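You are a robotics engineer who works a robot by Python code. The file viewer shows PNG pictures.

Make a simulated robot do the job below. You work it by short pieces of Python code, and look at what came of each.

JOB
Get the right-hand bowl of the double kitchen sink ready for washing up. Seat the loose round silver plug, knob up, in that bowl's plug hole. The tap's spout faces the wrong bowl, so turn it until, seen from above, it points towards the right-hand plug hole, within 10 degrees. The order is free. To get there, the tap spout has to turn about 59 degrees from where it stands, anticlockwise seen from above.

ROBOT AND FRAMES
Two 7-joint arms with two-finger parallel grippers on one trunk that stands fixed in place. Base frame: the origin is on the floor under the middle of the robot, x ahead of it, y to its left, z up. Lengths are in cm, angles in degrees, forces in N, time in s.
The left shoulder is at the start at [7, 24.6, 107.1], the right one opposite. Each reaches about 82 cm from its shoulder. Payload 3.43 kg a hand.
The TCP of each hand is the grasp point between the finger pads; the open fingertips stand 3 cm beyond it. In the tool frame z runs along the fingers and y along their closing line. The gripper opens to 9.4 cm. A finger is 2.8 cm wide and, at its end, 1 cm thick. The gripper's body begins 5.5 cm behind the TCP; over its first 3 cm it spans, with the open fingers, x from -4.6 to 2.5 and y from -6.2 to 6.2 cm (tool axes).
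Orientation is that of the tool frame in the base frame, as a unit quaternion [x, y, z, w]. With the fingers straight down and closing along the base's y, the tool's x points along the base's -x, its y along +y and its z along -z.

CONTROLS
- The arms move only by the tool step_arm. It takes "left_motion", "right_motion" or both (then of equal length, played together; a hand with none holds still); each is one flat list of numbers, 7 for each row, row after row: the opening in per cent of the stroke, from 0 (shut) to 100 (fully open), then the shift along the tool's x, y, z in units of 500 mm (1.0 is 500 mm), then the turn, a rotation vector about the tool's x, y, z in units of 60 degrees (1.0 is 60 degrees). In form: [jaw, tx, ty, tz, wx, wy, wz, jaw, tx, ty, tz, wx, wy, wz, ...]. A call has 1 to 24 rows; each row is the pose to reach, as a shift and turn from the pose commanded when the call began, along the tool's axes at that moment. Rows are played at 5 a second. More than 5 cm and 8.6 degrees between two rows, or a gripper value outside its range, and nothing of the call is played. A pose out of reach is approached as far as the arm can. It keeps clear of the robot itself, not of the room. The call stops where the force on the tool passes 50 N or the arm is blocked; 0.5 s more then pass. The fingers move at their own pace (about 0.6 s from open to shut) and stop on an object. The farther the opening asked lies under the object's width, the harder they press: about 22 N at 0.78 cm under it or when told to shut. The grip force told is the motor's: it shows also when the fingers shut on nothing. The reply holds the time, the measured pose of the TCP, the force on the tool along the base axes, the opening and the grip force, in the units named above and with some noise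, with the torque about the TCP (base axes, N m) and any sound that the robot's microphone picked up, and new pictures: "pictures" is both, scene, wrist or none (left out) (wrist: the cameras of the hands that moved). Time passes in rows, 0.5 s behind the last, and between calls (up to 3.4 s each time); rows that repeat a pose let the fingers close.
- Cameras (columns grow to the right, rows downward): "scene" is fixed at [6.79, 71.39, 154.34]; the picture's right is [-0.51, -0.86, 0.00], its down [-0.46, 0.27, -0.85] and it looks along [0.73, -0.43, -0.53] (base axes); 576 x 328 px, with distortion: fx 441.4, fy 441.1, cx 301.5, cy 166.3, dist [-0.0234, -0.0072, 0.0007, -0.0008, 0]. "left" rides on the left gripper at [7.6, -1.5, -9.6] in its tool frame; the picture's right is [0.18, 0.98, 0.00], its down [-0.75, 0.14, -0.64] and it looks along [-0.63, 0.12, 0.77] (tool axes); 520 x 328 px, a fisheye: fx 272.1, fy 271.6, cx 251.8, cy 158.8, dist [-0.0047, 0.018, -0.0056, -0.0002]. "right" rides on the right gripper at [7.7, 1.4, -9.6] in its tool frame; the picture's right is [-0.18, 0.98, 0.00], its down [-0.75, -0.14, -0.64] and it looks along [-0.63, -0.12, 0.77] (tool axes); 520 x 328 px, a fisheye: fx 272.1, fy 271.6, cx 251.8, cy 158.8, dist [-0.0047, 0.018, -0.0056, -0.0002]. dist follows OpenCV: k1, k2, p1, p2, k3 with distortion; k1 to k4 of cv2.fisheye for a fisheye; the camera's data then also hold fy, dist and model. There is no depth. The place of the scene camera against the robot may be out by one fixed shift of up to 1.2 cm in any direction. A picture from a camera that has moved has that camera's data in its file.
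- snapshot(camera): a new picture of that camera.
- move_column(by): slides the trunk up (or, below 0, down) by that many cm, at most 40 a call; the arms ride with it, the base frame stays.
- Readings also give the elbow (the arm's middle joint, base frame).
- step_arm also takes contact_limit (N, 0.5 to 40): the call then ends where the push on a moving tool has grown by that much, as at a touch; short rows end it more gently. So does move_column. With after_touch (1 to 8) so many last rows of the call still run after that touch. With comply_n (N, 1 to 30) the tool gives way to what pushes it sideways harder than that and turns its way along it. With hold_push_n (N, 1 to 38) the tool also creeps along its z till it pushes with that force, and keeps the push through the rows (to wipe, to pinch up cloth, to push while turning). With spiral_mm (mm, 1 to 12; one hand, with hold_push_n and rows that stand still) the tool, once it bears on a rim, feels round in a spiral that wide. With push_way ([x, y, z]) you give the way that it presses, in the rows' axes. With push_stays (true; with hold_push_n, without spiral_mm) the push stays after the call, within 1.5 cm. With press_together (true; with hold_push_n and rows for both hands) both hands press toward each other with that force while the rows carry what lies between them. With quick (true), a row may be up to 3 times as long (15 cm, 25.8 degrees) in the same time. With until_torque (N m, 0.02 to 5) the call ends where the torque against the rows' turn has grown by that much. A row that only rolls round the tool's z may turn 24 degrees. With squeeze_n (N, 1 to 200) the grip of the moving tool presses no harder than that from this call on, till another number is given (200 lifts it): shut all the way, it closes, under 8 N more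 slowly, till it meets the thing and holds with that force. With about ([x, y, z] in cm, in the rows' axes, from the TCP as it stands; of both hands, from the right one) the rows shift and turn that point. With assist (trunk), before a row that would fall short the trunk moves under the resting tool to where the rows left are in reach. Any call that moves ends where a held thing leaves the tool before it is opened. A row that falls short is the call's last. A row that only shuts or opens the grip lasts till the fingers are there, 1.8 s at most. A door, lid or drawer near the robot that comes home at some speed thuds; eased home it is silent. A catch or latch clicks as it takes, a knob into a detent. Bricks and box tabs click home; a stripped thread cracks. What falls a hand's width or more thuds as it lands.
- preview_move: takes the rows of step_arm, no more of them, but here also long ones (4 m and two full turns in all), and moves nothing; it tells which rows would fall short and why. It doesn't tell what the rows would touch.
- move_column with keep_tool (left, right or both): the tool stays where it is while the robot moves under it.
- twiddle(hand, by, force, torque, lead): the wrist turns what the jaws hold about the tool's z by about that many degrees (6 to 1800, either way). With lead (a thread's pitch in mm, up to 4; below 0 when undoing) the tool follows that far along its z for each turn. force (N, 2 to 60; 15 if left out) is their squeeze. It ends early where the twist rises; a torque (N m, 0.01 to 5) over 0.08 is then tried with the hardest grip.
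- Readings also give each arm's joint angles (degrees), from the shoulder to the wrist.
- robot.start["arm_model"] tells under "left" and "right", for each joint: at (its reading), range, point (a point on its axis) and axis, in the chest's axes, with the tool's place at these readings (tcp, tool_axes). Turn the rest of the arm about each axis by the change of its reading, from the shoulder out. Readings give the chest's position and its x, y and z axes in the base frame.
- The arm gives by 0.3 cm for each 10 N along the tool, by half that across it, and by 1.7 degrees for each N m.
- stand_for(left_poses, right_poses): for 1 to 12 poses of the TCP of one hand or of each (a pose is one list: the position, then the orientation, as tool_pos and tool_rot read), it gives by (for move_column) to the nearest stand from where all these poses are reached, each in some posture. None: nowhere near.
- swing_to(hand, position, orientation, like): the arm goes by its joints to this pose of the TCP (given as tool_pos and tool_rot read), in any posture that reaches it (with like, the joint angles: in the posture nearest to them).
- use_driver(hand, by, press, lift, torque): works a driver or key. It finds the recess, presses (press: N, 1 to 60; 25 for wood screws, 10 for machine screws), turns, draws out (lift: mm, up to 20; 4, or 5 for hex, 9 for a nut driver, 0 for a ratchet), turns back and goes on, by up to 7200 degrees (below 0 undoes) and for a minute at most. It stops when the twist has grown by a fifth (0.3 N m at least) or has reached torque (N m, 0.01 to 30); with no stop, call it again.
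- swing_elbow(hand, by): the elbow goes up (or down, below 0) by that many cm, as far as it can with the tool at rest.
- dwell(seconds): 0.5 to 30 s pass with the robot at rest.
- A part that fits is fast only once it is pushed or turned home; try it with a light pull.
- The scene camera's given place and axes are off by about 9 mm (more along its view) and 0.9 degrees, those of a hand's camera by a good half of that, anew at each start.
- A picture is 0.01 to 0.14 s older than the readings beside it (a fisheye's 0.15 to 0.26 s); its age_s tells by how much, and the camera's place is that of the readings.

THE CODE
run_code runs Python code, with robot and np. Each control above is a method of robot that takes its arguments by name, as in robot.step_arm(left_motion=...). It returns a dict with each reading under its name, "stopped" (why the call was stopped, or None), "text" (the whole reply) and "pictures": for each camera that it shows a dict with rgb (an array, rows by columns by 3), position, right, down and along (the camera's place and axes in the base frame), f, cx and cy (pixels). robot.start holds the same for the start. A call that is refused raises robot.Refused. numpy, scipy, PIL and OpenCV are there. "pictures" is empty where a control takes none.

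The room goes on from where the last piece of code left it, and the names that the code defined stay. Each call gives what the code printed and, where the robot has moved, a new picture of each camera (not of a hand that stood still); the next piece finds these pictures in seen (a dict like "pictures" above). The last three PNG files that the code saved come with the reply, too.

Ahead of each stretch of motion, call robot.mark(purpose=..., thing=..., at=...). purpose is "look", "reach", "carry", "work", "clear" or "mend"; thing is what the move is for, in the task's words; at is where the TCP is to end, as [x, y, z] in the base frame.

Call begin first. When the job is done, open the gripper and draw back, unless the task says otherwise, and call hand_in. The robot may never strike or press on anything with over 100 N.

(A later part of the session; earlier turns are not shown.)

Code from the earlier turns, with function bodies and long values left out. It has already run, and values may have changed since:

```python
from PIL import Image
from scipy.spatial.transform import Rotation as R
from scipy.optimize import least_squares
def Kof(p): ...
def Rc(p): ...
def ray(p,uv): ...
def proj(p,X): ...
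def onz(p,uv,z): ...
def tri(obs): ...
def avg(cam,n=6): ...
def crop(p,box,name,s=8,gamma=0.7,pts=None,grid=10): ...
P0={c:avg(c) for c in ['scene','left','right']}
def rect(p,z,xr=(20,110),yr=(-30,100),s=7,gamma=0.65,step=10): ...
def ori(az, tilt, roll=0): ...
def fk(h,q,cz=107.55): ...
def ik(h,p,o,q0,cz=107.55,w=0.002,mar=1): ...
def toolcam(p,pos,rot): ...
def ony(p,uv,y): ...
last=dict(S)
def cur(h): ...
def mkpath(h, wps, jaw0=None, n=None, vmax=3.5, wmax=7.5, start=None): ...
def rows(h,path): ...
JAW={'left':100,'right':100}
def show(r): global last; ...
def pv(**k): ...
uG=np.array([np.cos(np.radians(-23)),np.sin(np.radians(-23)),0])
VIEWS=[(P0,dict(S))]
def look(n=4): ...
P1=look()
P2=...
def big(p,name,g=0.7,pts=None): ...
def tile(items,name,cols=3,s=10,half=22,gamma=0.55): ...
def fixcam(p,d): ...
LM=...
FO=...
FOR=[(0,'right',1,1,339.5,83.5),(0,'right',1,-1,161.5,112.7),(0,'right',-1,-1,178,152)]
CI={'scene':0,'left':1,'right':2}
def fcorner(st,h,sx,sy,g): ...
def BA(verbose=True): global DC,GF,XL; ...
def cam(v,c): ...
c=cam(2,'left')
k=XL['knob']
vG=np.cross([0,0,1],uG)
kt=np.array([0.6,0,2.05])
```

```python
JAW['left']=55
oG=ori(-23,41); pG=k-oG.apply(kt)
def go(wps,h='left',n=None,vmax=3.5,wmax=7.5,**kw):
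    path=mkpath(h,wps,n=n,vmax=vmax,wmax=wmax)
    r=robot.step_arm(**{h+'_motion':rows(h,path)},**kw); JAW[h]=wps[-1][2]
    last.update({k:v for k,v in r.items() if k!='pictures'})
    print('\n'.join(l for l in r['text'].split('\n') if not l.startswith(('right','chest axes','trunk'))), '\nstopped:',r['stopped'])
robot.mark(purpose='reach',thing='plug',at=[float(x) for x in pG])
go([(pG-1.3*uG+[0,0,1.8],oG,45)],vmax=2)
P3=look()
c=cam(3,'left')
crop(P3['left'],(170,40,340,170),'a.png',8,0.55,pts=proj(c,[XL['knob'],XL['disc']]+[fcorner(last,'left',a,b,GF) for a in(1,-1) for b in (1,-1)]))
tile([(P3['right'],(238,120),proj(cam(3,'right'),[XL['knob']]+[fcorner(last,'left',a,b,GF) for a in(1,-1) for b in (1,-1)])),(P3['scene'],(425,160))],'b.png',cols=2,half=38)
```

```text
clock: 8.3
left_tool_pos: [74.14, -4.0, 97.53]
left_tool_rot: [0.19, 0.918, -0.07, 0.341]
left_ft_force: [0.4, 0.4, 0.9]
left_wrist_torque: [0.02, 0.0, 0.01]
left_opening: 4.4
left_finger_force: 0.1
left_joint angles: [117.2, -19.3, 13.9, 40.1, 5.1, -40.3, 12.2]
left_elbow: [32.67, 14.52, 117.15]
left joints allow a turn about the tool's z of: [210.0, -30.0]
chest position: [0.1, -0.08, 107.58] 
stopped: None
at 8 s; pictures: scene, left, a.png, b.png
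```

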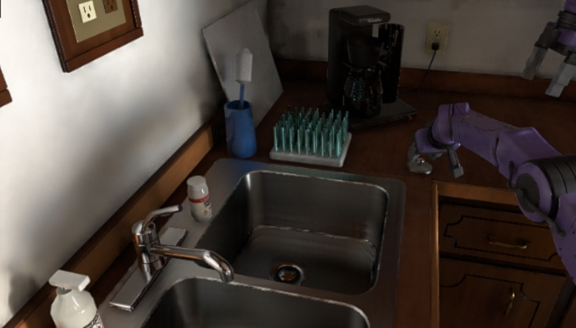

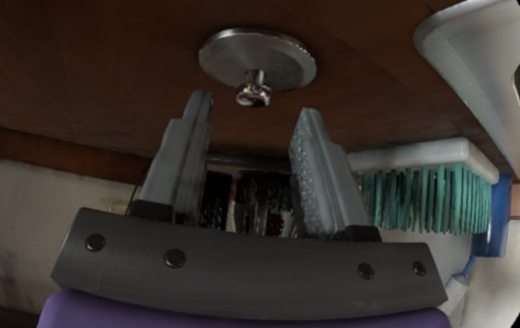

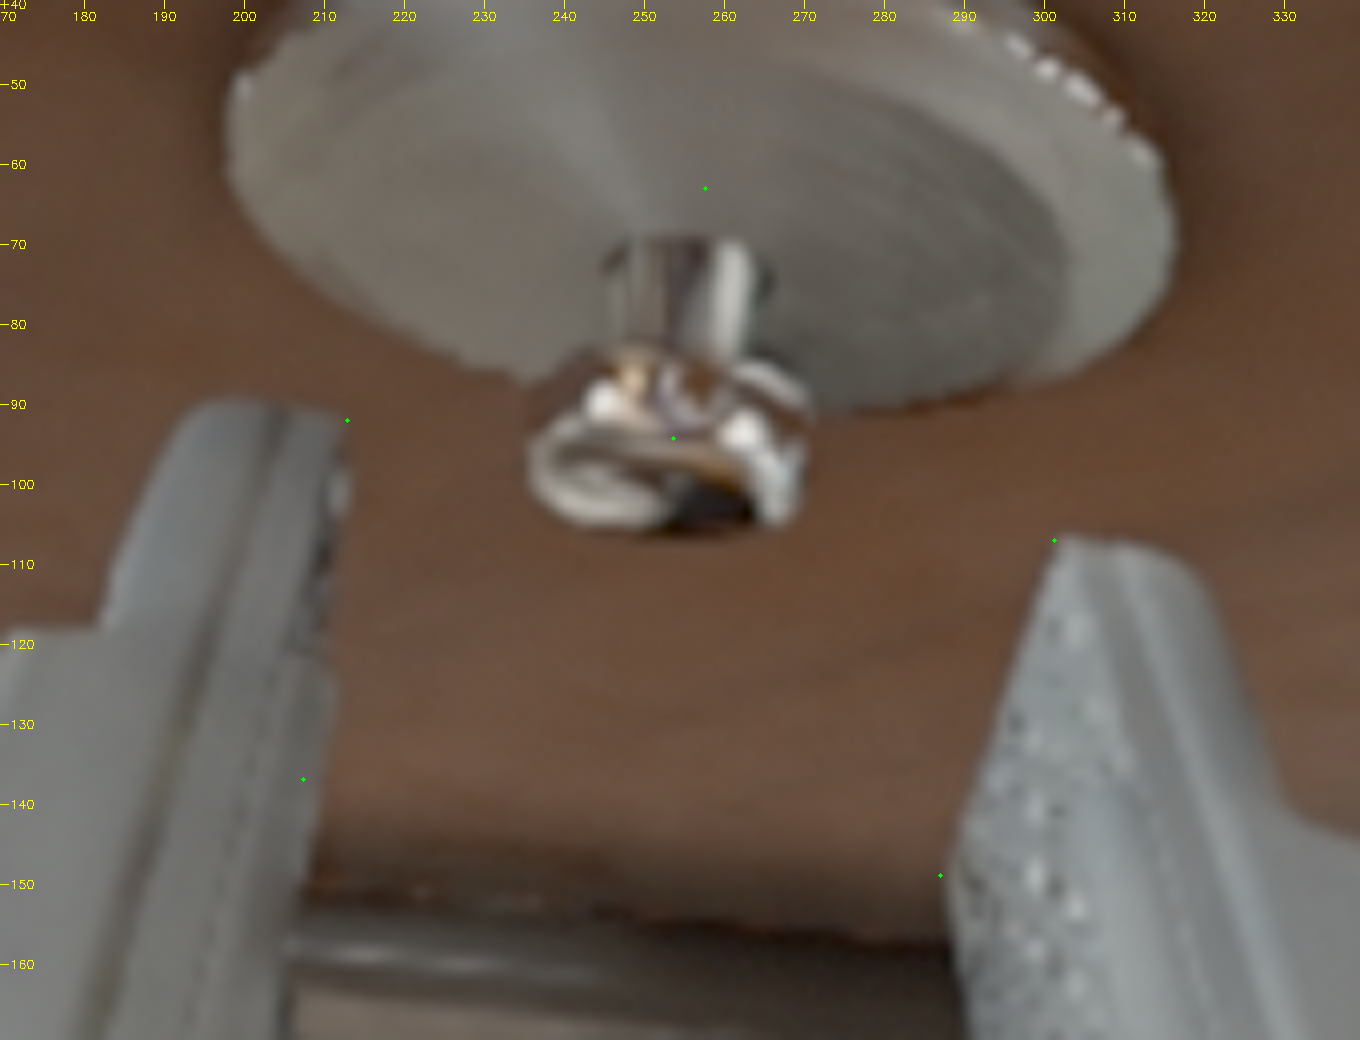

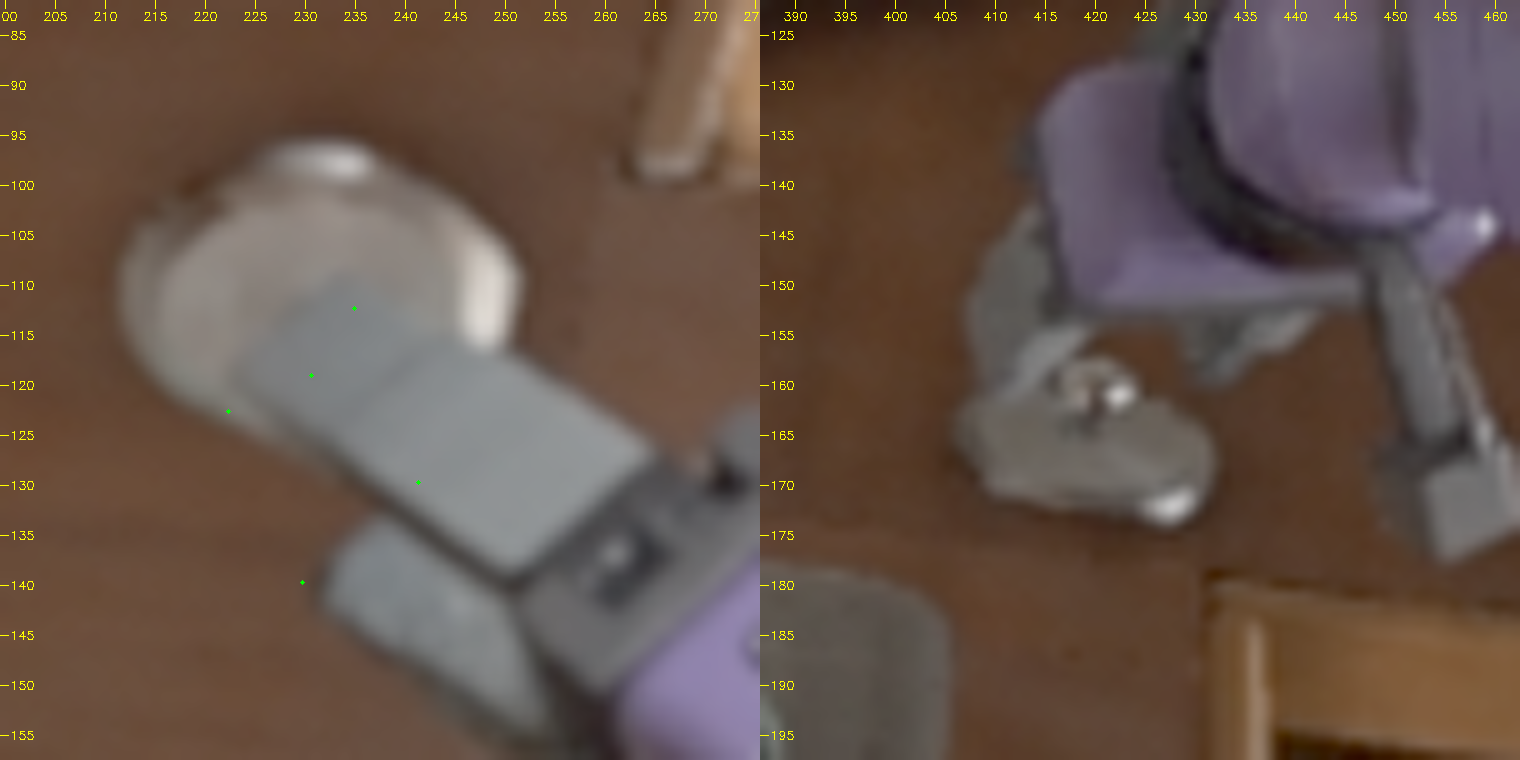

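```python
LM['knob'].append((3,'left',253.1,94.6,.7))
FO+=[(3,'right',-1,1,230.3,140.7),(3,'left',1,1,301.8,106.3),(3,'left',-1,1,287.8,149.3),(3,'left',1,-1,213.3,91.3)]
BA(False)
k=XL['knob'];kt=np.array([0.55,0,1.9]);pG=k-oG.apply(kt);print(pG)
robot.mark(purpose='reach',thing='plug',at=[float(x) for x in pG])
go([(pG,oG,36)],n=3,contact_limit=6)
print('knob in tool',cur('left')[1].inv().apply(k-cur('left')[0]))
if last['stopped'] is None and np.linalg.norm(cur('left')[0]-pG)<0.3:
    r=robot.step_arm(left_motion=[0,0,0,0,0,0,0],squeeze_n=22); JAW['left']=0; show(r)
P4=look()
crop(P4['left'],(170,40,340,170),'a.png',8,0.55,pts=proj(cam(4,'left'),[XL['knob'],XL['disc']]))
```

```text
[[-0.12  0.84  0.05 -0.05 -0.08  0.28]
 [-0.08 -0.16  0.43 -0.22  0.37 -0.14]
 [ 0.04  0.11  0.09 -0.15 -0.18 -0.29]] [1.4  0.06 2.77] [0.03 0.04 0.15] 12.664469900586914
knob [76.   -4.95 93.75] [0.14 0.07 0.13]
disc [75.93 -4.93 91.78] [0.14 0.1  0.17]
hole [75.13 35.8  74.51] [0.23 0.14 0.32]
red [ 98.43 -21.83  92.96] [0.32 0.2  0.25]
corner [69.97 -3.7  91.65] [0.16 0.14 0.23]
lever [ 69.43  59.15 107.56] [0.29 0.28 0.24]
plate [66.14 71.08 92.83] [0.68 0.36 0.68]
[75.23 -4.62 95.55]
clock: 9.8
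left_tool_pos: [75.27, -4.55, 95.5]
left_tool_rot: [0.186, 0.918, -0.069, 0.345]
left_ft_force: [-0.5, -0.4, 0.7]
left_wrist_torque: [-0.03, 0.0, -0.01]
left_opening: 3.39
left_finger_force: 0.1
left_joint angles: [110.2, -20.8, 12.1, 31.2, 4.6, -42.4, 13.7]
left_elbow: [33.29, 13.76, 113.74]
left joints allow a turn about the tool's z of: [200.0, -50.0]
chest position: [0.13, -0.08, 107.58] 
stopped: None
knob in tool [ 0.53 -0.08  1.86]
clock: 10.3
left_tool_pos: [75.29, -4.56, 95.49]
left_tool_rot: [0.186, 0.918, -0.069, 0.345]
left_ft_force: [0.7, 0.9, 0.7]
left_mean force: [-0.03, 0.22, 0.28]
left_wrist_torque: [0.0, -0.02, -0.02]
left_opening: 1.95
left_finger_force: 22.7
left_joint angles: [110.0, -20.9, 12.0, 30.9, 4.6, -42.5, 13.8]
left_elbow: [33.34, 13.7, 113.52]
right_tool_pos: [59.75, -23.28, 118.84]
right_tool_rot: [-0.532, 0.837, 0.07, 0.111]
right_ft_force: [0.1, -0.3, 0.5]
right_mean force: [-0.04, 0.04, -0.13]
right_wrist_torque: [0.0, -0.01, -0.03]
right_opening: 9.41
right_finger_force: 0.2
right_joint angles: [141.4, 21.3, 38.9, 51.1, 10.2, -113.7, -12.5]
right_elbow: [26.14, -33.5, 127.78]
left joints allow a turn about the tool's z of: [200.0, -50.0]
trunk travel left (down, up): [-65.1, 18.9]
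chest position: [0.12, -0.08, 107.58]
chest axes: [[1.0, 0.0, -0.0002], [0.0, 1.0, 0.0001], [0.0002, -0.0001, 1.0]]
at 10 s; pictures: scene, left, a.png
```

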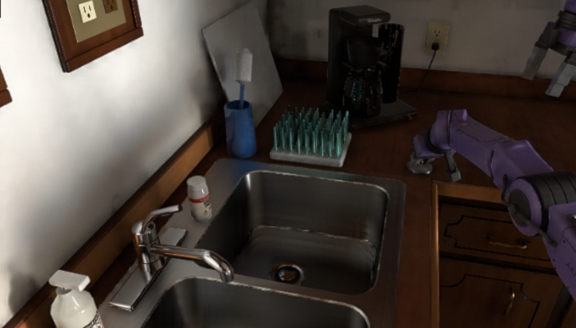

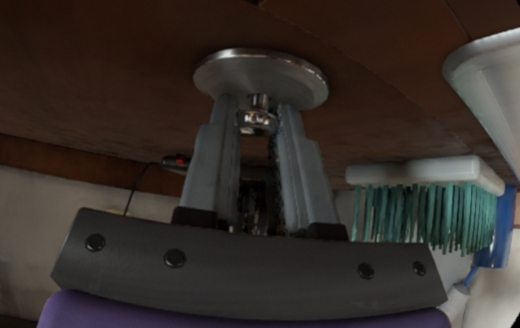

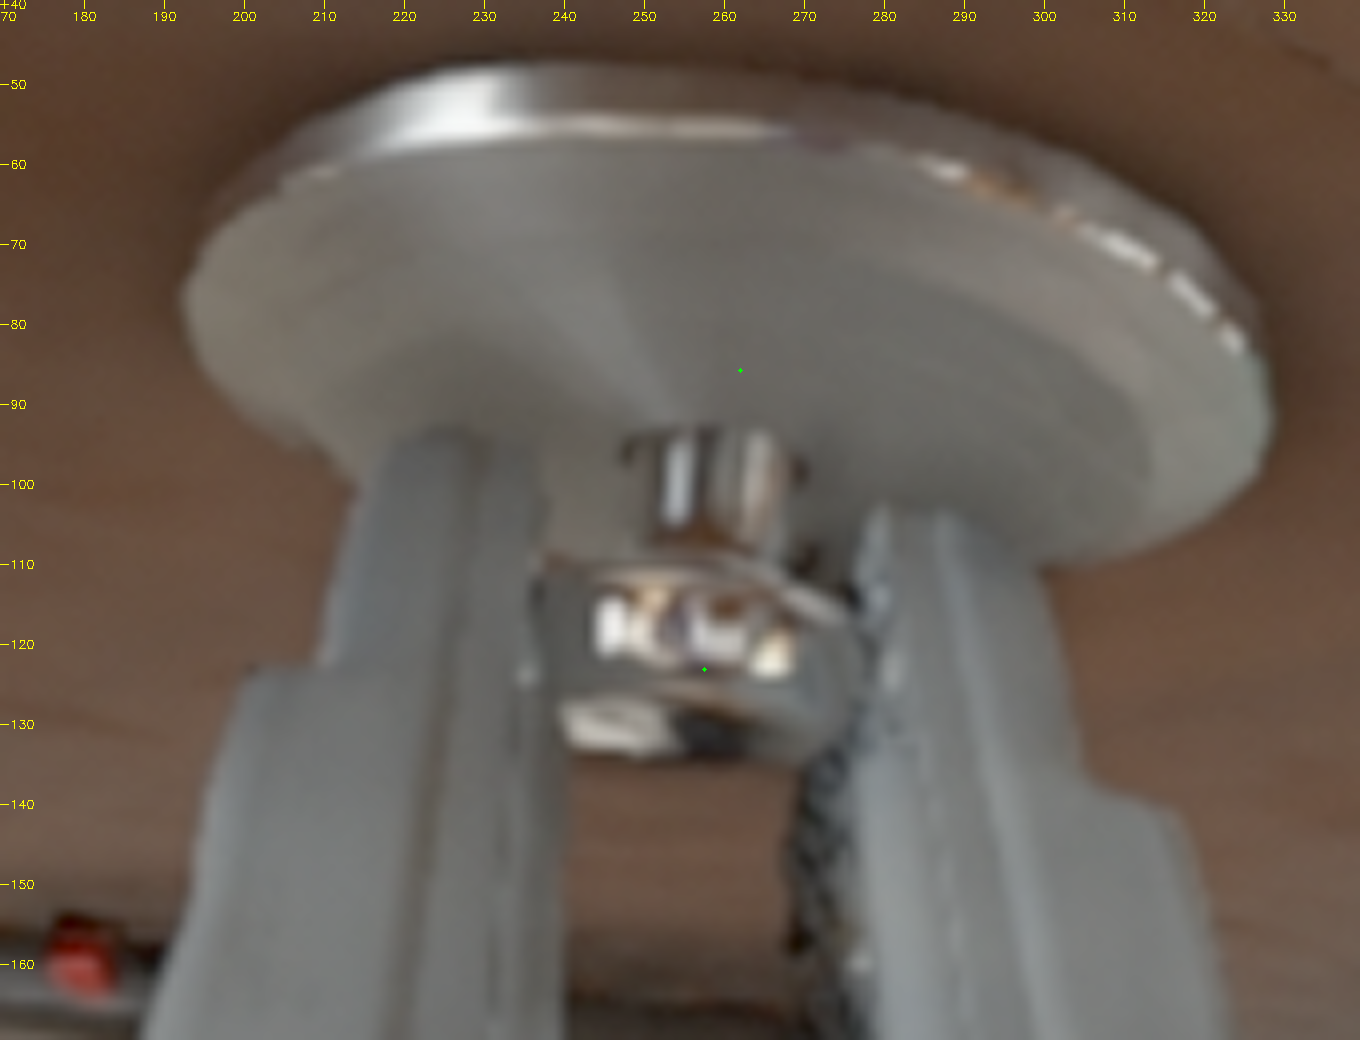

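```python
KT=cur('left')[1].inv().apply(XL['knob']-cur('left')[0]);KT[1]=0;print(KT)
print('floor corner',tri([(cam(2,'scene'),(258,227)),(cam(1,'left'),(238,116)),(cam(0,'left'),(172,206))]))
print('rim corner',tri([(cam(2,'scene'),(250,171.5)),(cam(1,'left'),(236,182))]))
a=rect(cam(2,'scene'),91.6,xr=(40,105),yr=(0,75),s=10,step=5);b=rect(cam(1,'left'),91.6,xr=(40,105),yr=(0,75),s=10,step=5)
Image.fromarray(np.hstack([a,b])).save('a.png')
H=XL['hole'];oH=ori(11,41.2);uH=np.array([np.cos(np.radians(11)),np.sin(np.radians(11)),0])
def kp(k,o): return np.array(k,float)-o.apply(KT)
wps=[(kp([75.3,-3.5,98],oG),oG,0),(kp([74,12,101],ori(-9,41.2)),ori(-9,41.2),0),(kp([74,30,98.5],ori(7,41.2)),ori(7,41.2),0),(kp([74.2,35.5,91],oH),oH,0)]
pth=mkpath('left',wps+[(kp(H+[0,0,1.5],oH),oH,0)],vmax=3.2);print(len(pth))
pv(left_motion=rows('left',pth))
```

```text
[0.54 0.   1.84]
floor corner (array([93.98, 34.54, 75.33]), [0.09, 0.1, 0.18])
rim corner (array([94.11, 35.53, 93.26]), [0.32, 0.32])
20
every row is in reach
at 10 s; pictures: scene, a.png
```

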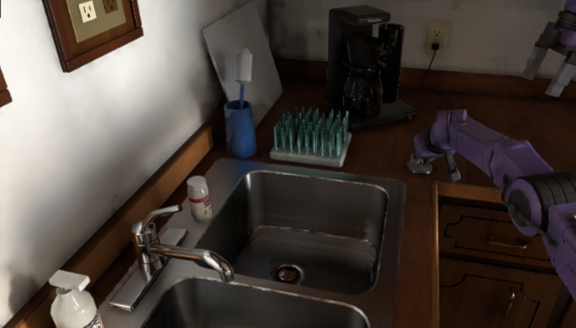

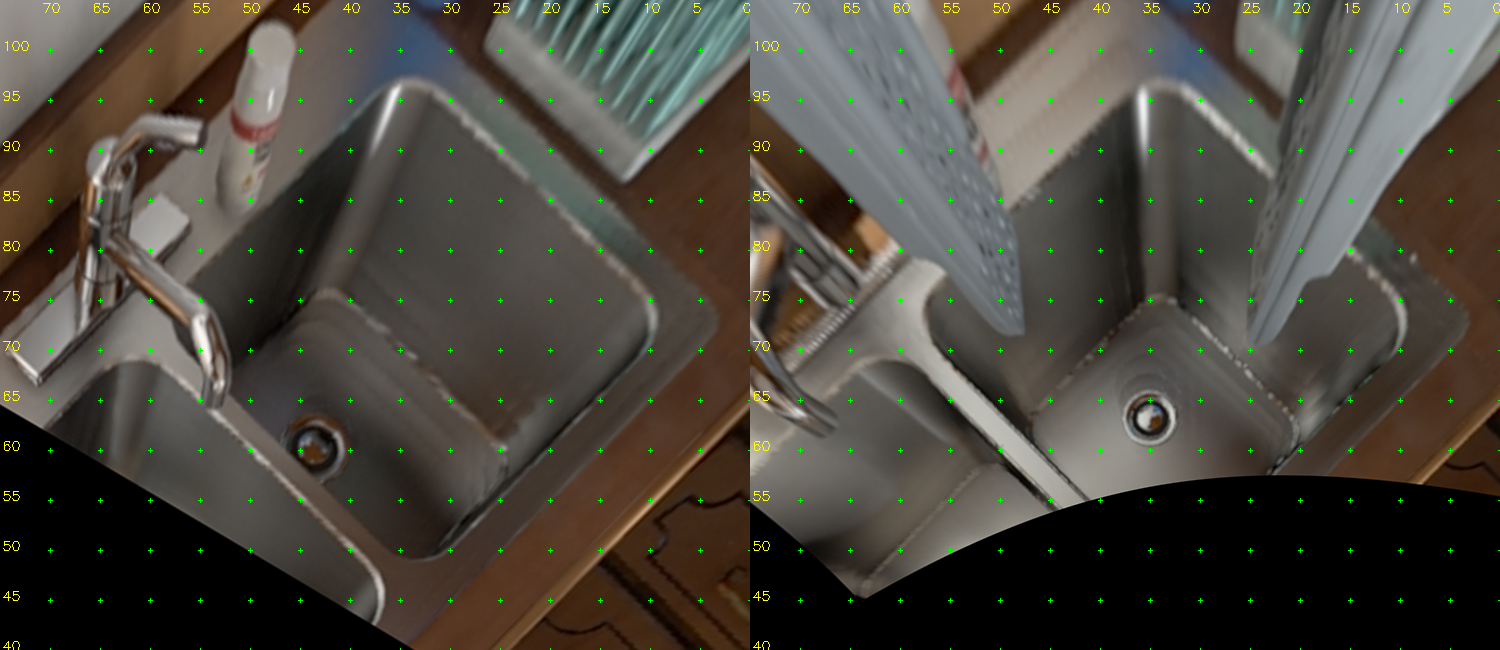

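```python
robot.mark(purpose='carry',thing='plug',at=[float(x) for x in kp(H+[0,0,2.3],oH)])
go(wps,vmax=2.8)
P5=look()
big(P5['scene'],'a.png');big(P5['right'],'b.png')
crop(P5['left'],(170,20,340,150),'c.png',8,0.55)
```

```text
clock: 14.4
left_tool_pos: [73.3, 35.21, 92.75]
left_tool_rot: [-0.09, 0.931, 0.032, 0.352]
left_ft_force: [0.5, 0.4, -0.9]
left_wrist_torque: [-0.01, 0.0, -0.03]
left_opening: 1.95
left_finger_force: 21.8
left_joint angles: [127.3, 6.7, -5.7, 69.9, 1.3, -18.3, 9.9]
left_elbow: [31.6, 28.24, 122.1]
left joints allow a turn about the tool's z of: [230.0, -200.0]
chest position: [0.11, -0.09, 107.58] 
stopped: None
at 14 s; pictures: scene, left, a.png, b.png, c.png
```

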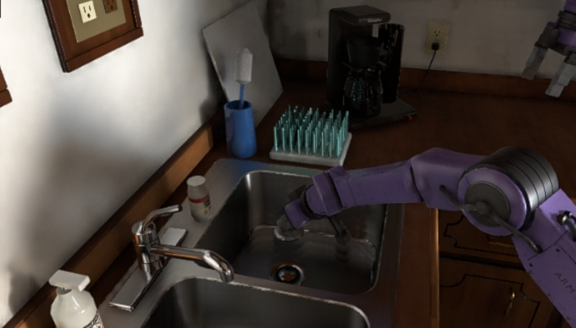

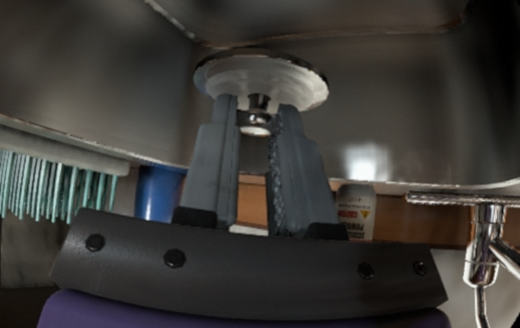

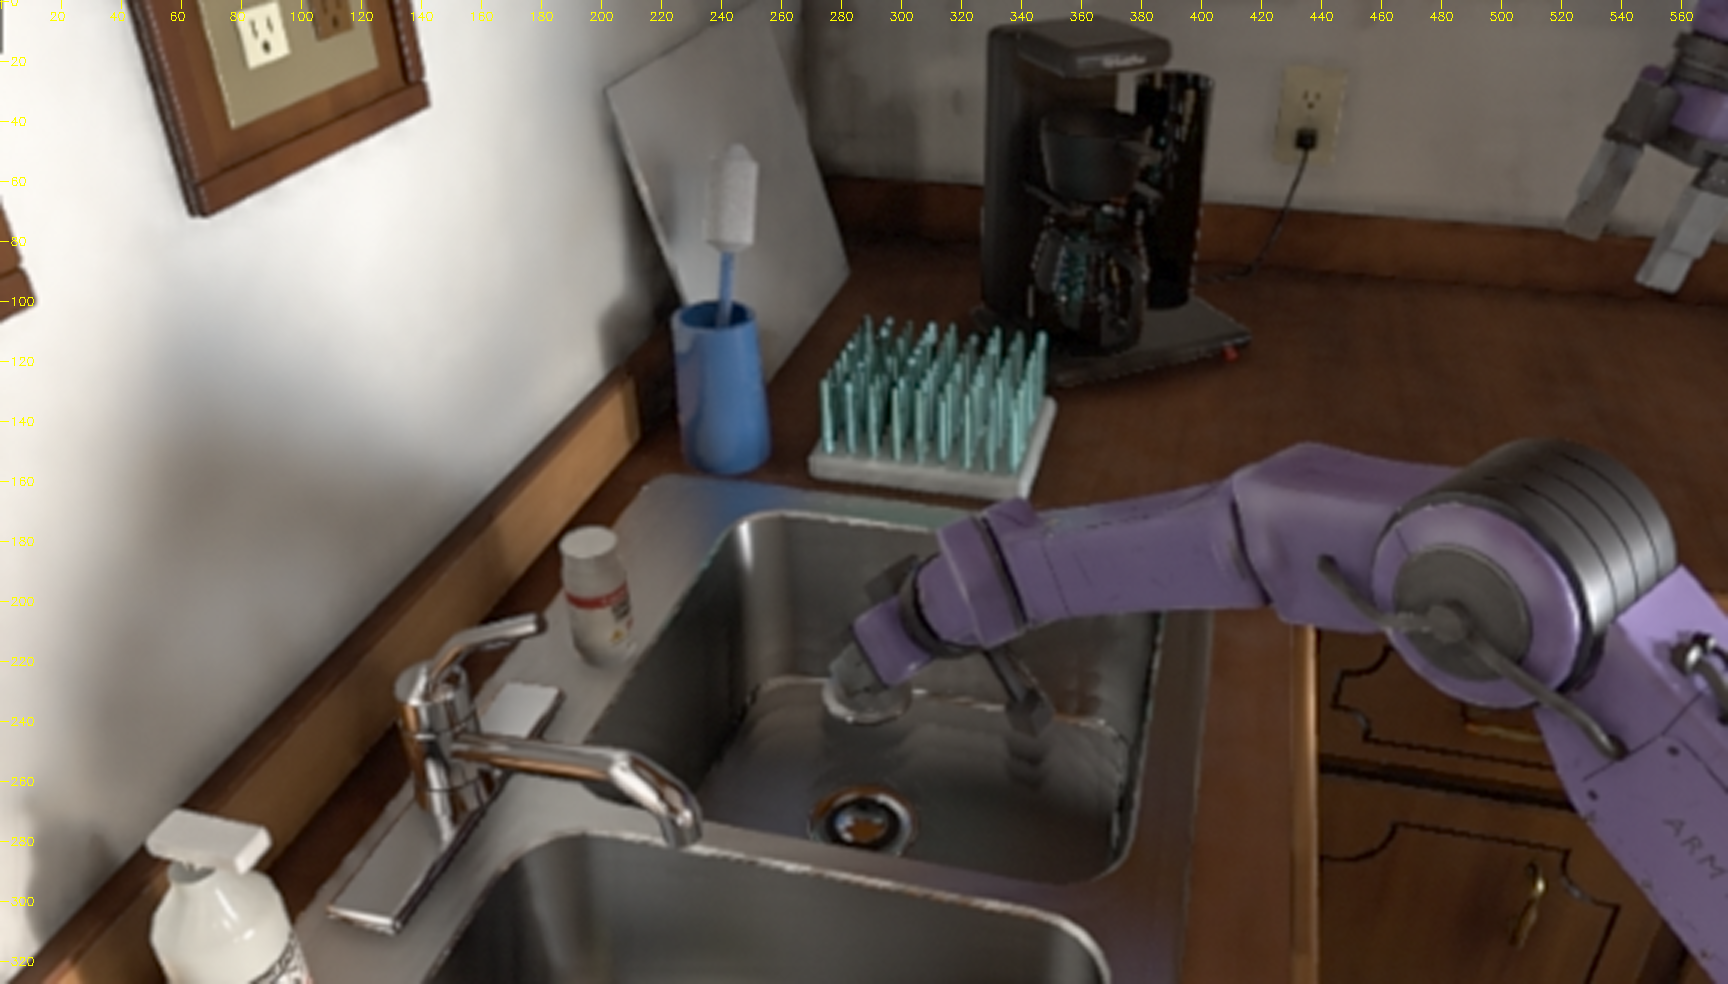

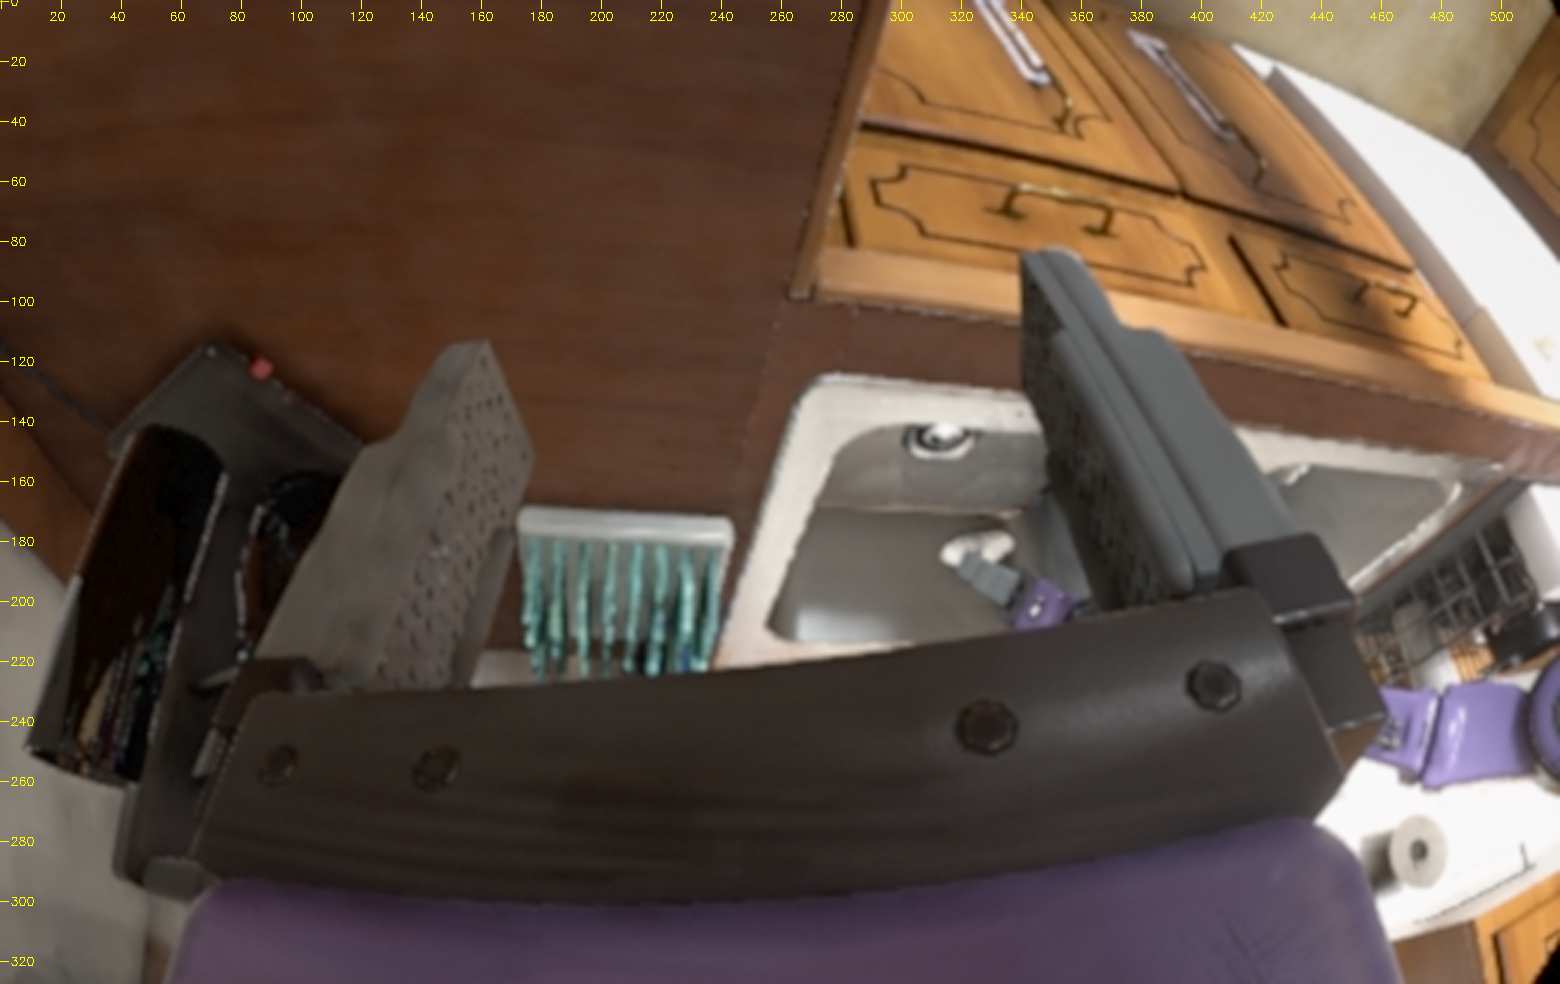

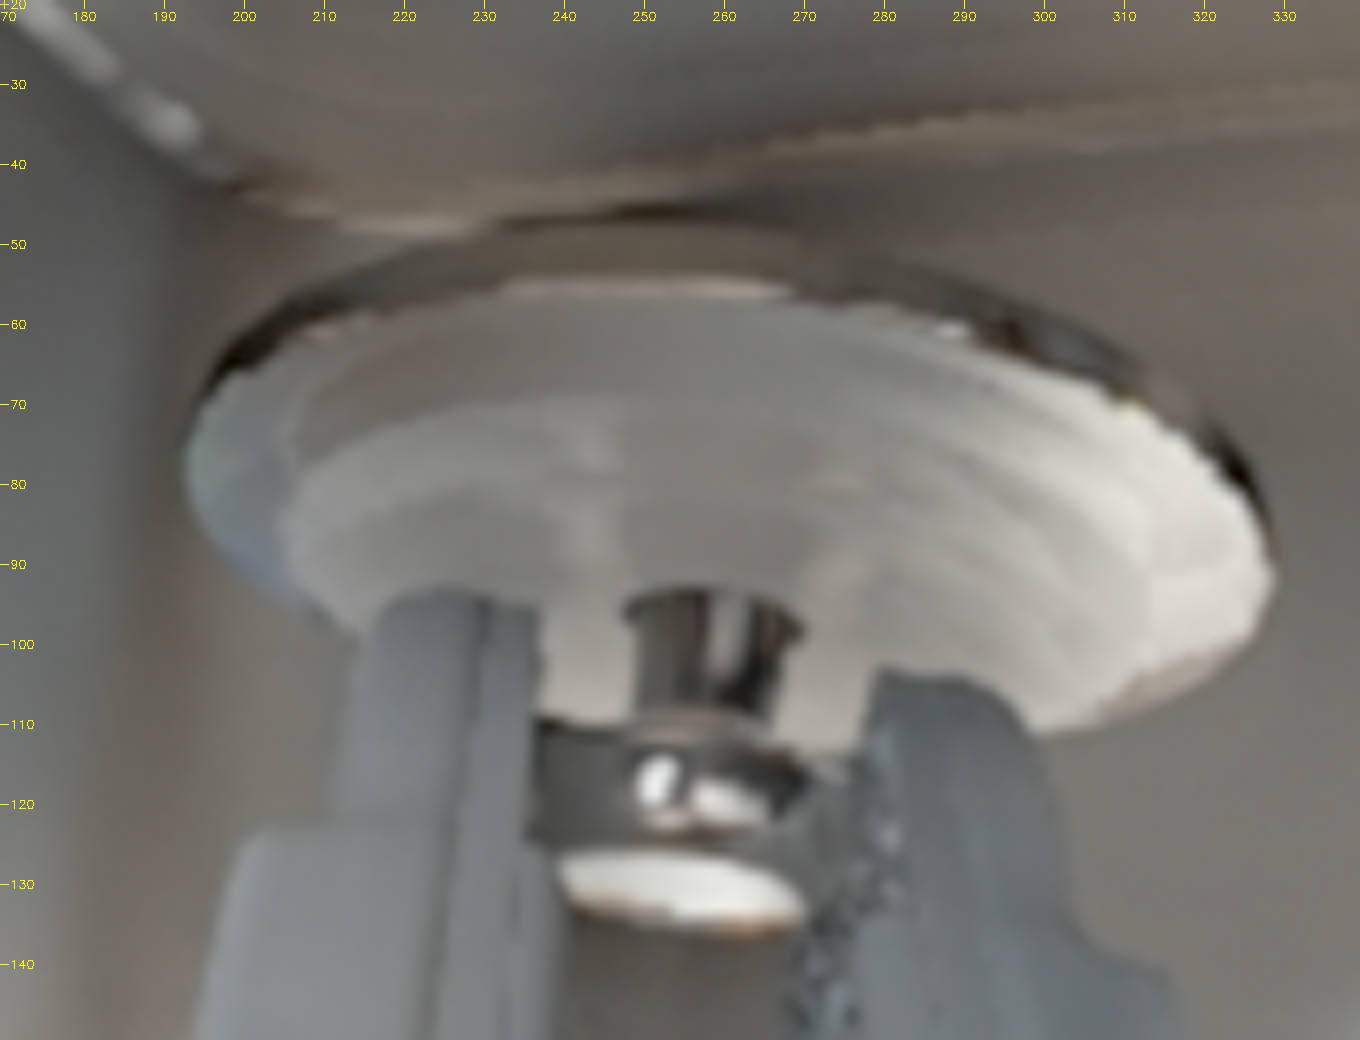

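```python
robot.mark(purpose='carry',thing='plug',at=[float(x) for x in kp(H+[0,0,2.3],oH)])
go([(kp([74.9,35.8,80.3],oH),oH,0)],vmax=1.8)
P6=look()
c=cam(6,'left')
def circ(C,r,n=36): 
    a=np.linspace(0,2*np.pi,n,endpoint=False); return np.array(C)+r*np.c_[np.cos(a),np.sin(a),0*a]
crop(P6['left'],(170,0,360,140),'a.png',8,0.7,pts=proj(c,np.r_[circ(H,2.65),circ(H,4.4),[H]]))
tile([(P6['right'],(318,155)),(P6['scene'],(290,262))],'b.png',cols=2,half=32)
```

```text
clock: 16.2
left_tool_pos: [74.12, 35.63, 82.06]
left_tool_rot: [-0.089, 0.933, 0.033, 0.347]
left_ft_force: [-0.6, -0.4, -0.4]
left_wrist_torque: [-0.02, 0.0, -0.02]
left_opening: 1.95
left_finger_force: 21.5
left_joint angles: [112.0, 7.4, -4.7, 61.8, 0.1, -10.6, 8.0]
left_elbow: [34.66, 28.86, 115.35]
left joints allow a turn about the tool's z of: [230.0, -210.0]
chest position: [0.12, -0.08, 107.58] 
stopped: None
at 16 s; pictures: scene, left, a.png, b.png
```

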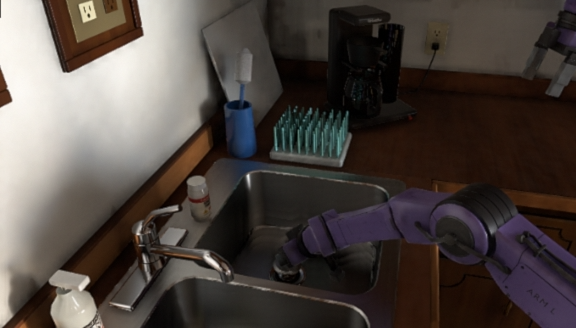

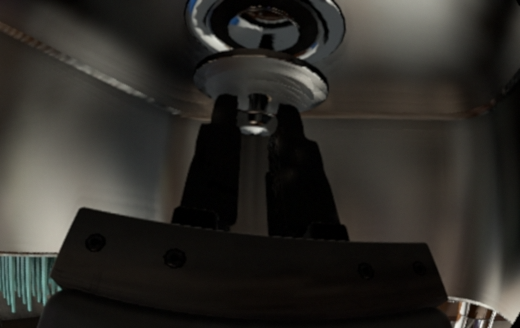

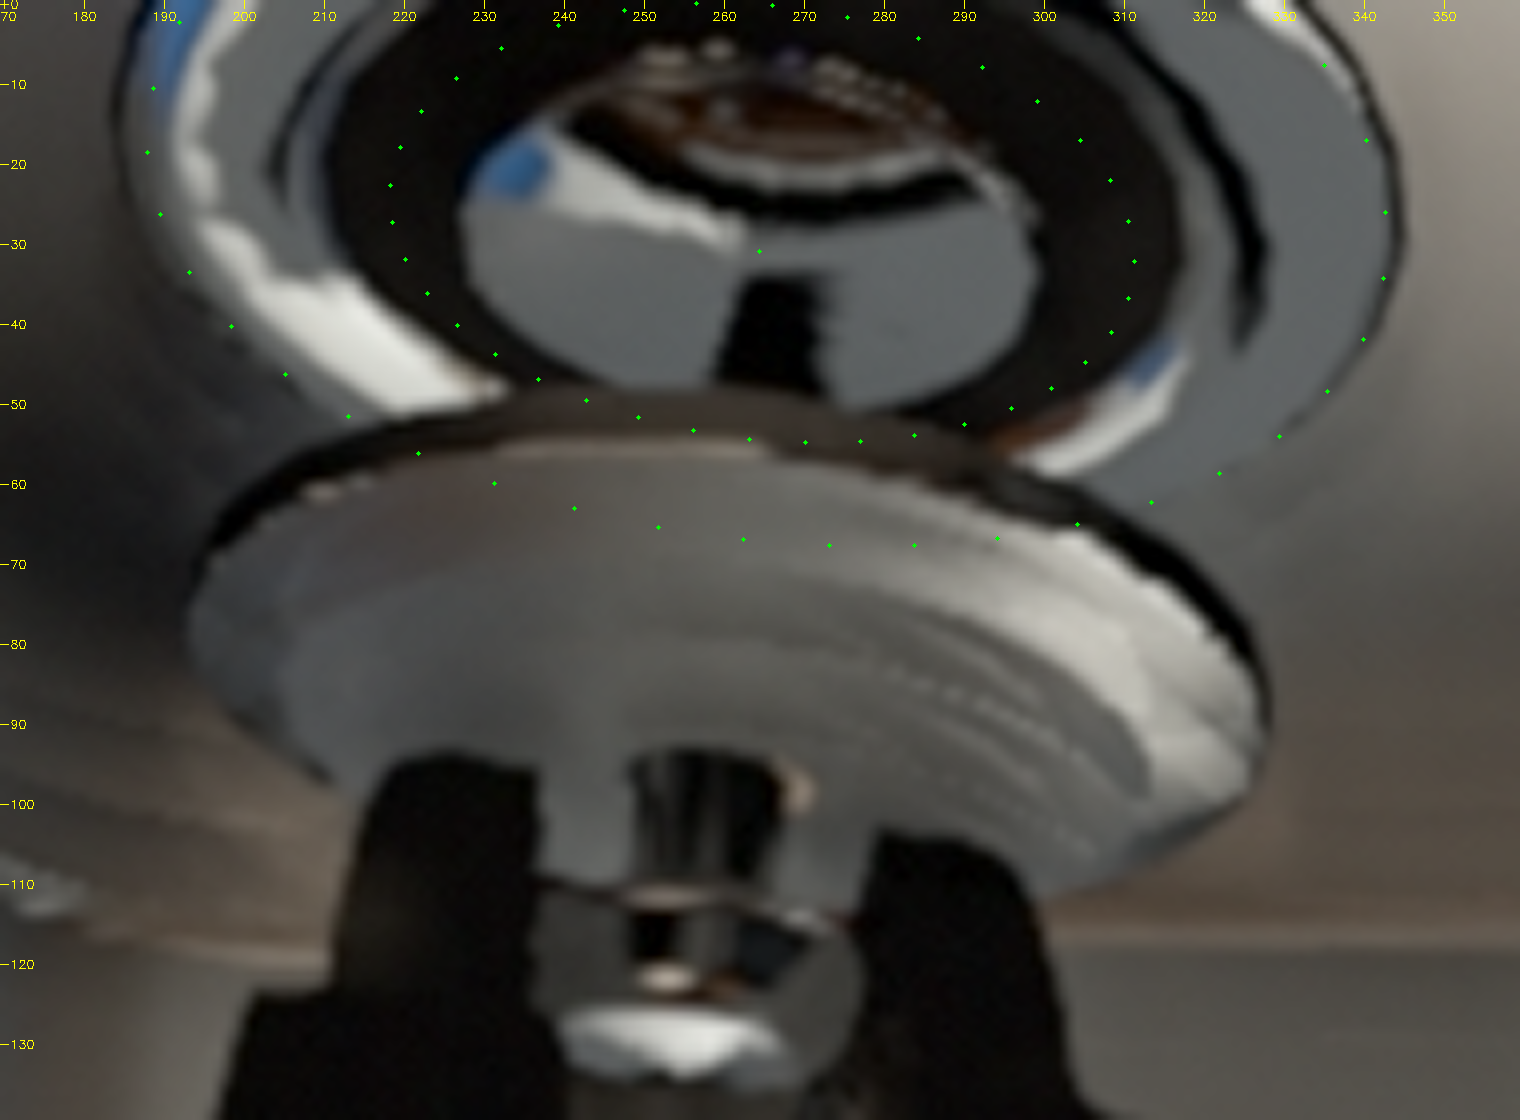

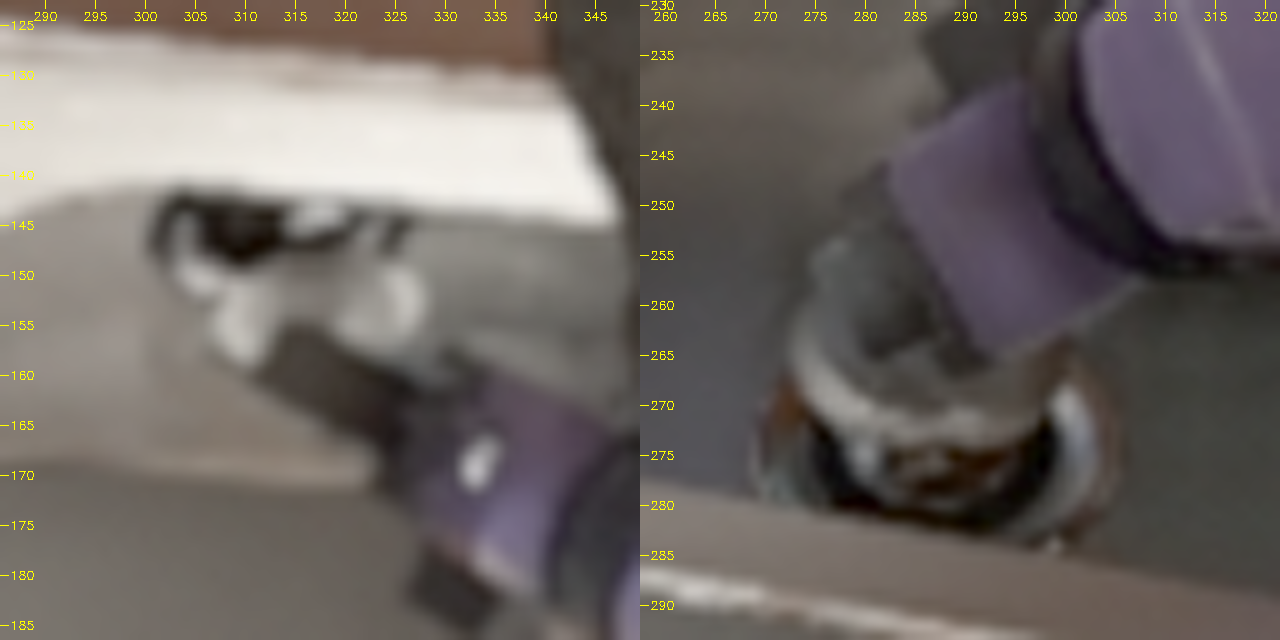

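```python
outer={(6,'left'):[(223,0),(215,6.5),(211,14),(210,22),(212,31),(218,38),(226,44),(233,48),(299,0),(308,8),(314,17),(317,29),(316,37),(311,45),(303,50),(295,53)],
(1,'left'):[(239.2,50),(270,51.5),(254.5,38.5),(255,63.2)]*2,(0,'right'):[(406.8,80),(427.8,76.5),(419,67.3),(415.5,89.5)],(2,'scene'):[(274.5,275),(299.8,275),(287,265.7)]}
inner={(6,'left'):[(226.8,27),(229,19),(236,13),(247,7.5),(260,5),(275,7),(287,13),(295,21),(299.5,32),(297,41),(288,48),(246,47),(235,42),(229,35)],
(1,'left'):[(243.8,51),(266,51.5),(254.5,42.3),(255,60)]*2,(0,'right'):[(409.5,80),(425.3,76.5),(419,70),(415.5,87)]}
flange={(6,'left'):[(185,2),(183.5,13),(186,26),(192,35),(333,0),(341,12),(345,28),(341,42),(331,54)],(1,'left'):[(232.3,50),(278.3,51),(255,30.8),(255,69.3)]*2}
def fitc(obs,x0):
    f=lambda x:np.array([(np.linalg.norm(onz(cam(*k),uv,x[2])-x[:3])-x[3])/np.sqrt(np.linalg.norm(cam(*k)['position']-x[:3])/16) for k,l in obs.items() for uv in l])
    s=least_squares(f,x0);return s.x,np.std(s.fun)
for o in (outer,inner,flange): print(fitc(o,np.r_[H,3]))
rim=[(192.8,77),(196,69),(204,63),(220,57.5),(245,55),(270,57),(290,61),(310,70),(324,82),(328.3,91),(325,100),(315,107),(303,110.5),(197,88),(206,95)]
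p,o=cur('left');kn=p+o.apply(KT);print('knob now',kn)
c4=cam(4,'left');c6=cam(6,'left')
for z in [91.7,91.8,91.9]:
    Q=np.array([onz(c4,uv,z) for uv in rim]); s=least_squares(lambda x:np.hypot(*(Q[:,:2]-x[:2]).T)-x[2],[76,-5,3.5]);print(z,s.x,np.std(s.fun))
```

```text
(array([75.14, 35.73, 74.37,  3.08]), np.float64(0.07632649589550405))
(array([75.19, 35.76, 74.49,  2.16]), np.float64(0.06884959319290554))
(array([75.14, 35.74, 74.42,  4.58]), np.float64(0.06043629480849885))
knob now [74.9  35.78 80.32]
91.7 [76.6  -5.2   3.57] 0.02111149764093496
91.8 [76.38 -5.14  3.5 ] 0.02074897108144128
91.9 [76.15 -5.07  3.44] 0.020386444521946465
at 16 s; pictures: none, as the robot has not moved
```

```python
H=np.array([75.15,35.75,74.42])
robot.mark(purpose='carry',thing='plug',at=[float(x) for x in kp(H+[0,0,2.3],oH)])
path=[(kp(H+[dx,0,z],oH),oH,0) for dx,z in [(-.1,5),(0,4.1),(0,3.4),(0,3.0),(0,2.75),(0,2.55),(0,2.4),(0,2.25),(0,2.1),(0,1.95),(0,1.8),(0,1.65)]]
def play(path,h='left',**kw):
    r=robot.step_arm(**{h+'_motion':rows(h,path)},**kw); JAW[h]=path[-1][2]
    last.update({k:v for k,v in r.items() if k!='pictures'})
    print('\n'.join(l for l in r['text'].split('\n') if not l.startswith(('right','chest axes','trunk'))), '\nstopped:',r['stopped'])
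play(path,contact_limit=5)
p,o=cur('left');print('knob now',p+o.apply(KT))
P7=look()
crop(P7['left'],(150,10,370,150),'a.png',7,0.6,pts=proj(cam(7,'left'),np.r_[circ(H,4.58)]))
tile([(P7['right'],(318,155)),(P7['scene'],(290,268))],'b.png',cols=2,half=32)
```

```text
clock: 19.2
left_tool_pos: [74.38, 35.72, 78.56]
left_tool_rot: [-0.089, 0.93, 0.035, 0.355]
left_ft_force: [0.2, -0.1, 0.3]
left_wrist_torque: [0.02, -0.05, 0.02]
left_opening: 1.95
left_finger_force: 22.0
left_joint angles: [106.2, 7.4, -4.4, 57.6, -0.3, -7.9, 7.5]
left_elbow: [35.17, 28.62, 112.33]
left joints allow a turn about the tool's z of: [230.0, -210.0]
chest position: [0.11, -0.07, 107.57]
stopped in row 10 (left hand): the force on the tool changed by as much as was asked; the commanded pose now lies on the row's line, as far along as the tool got 
stopped: stopped in row 10 (left hand): the force on the tool changed by as much as was asked; the commanded pose now lies on the row's line, as far along as the tool got
knob now [75.19 35.88 76.83]
at 19 s; pictures: scene, left, a.png, b.png
```

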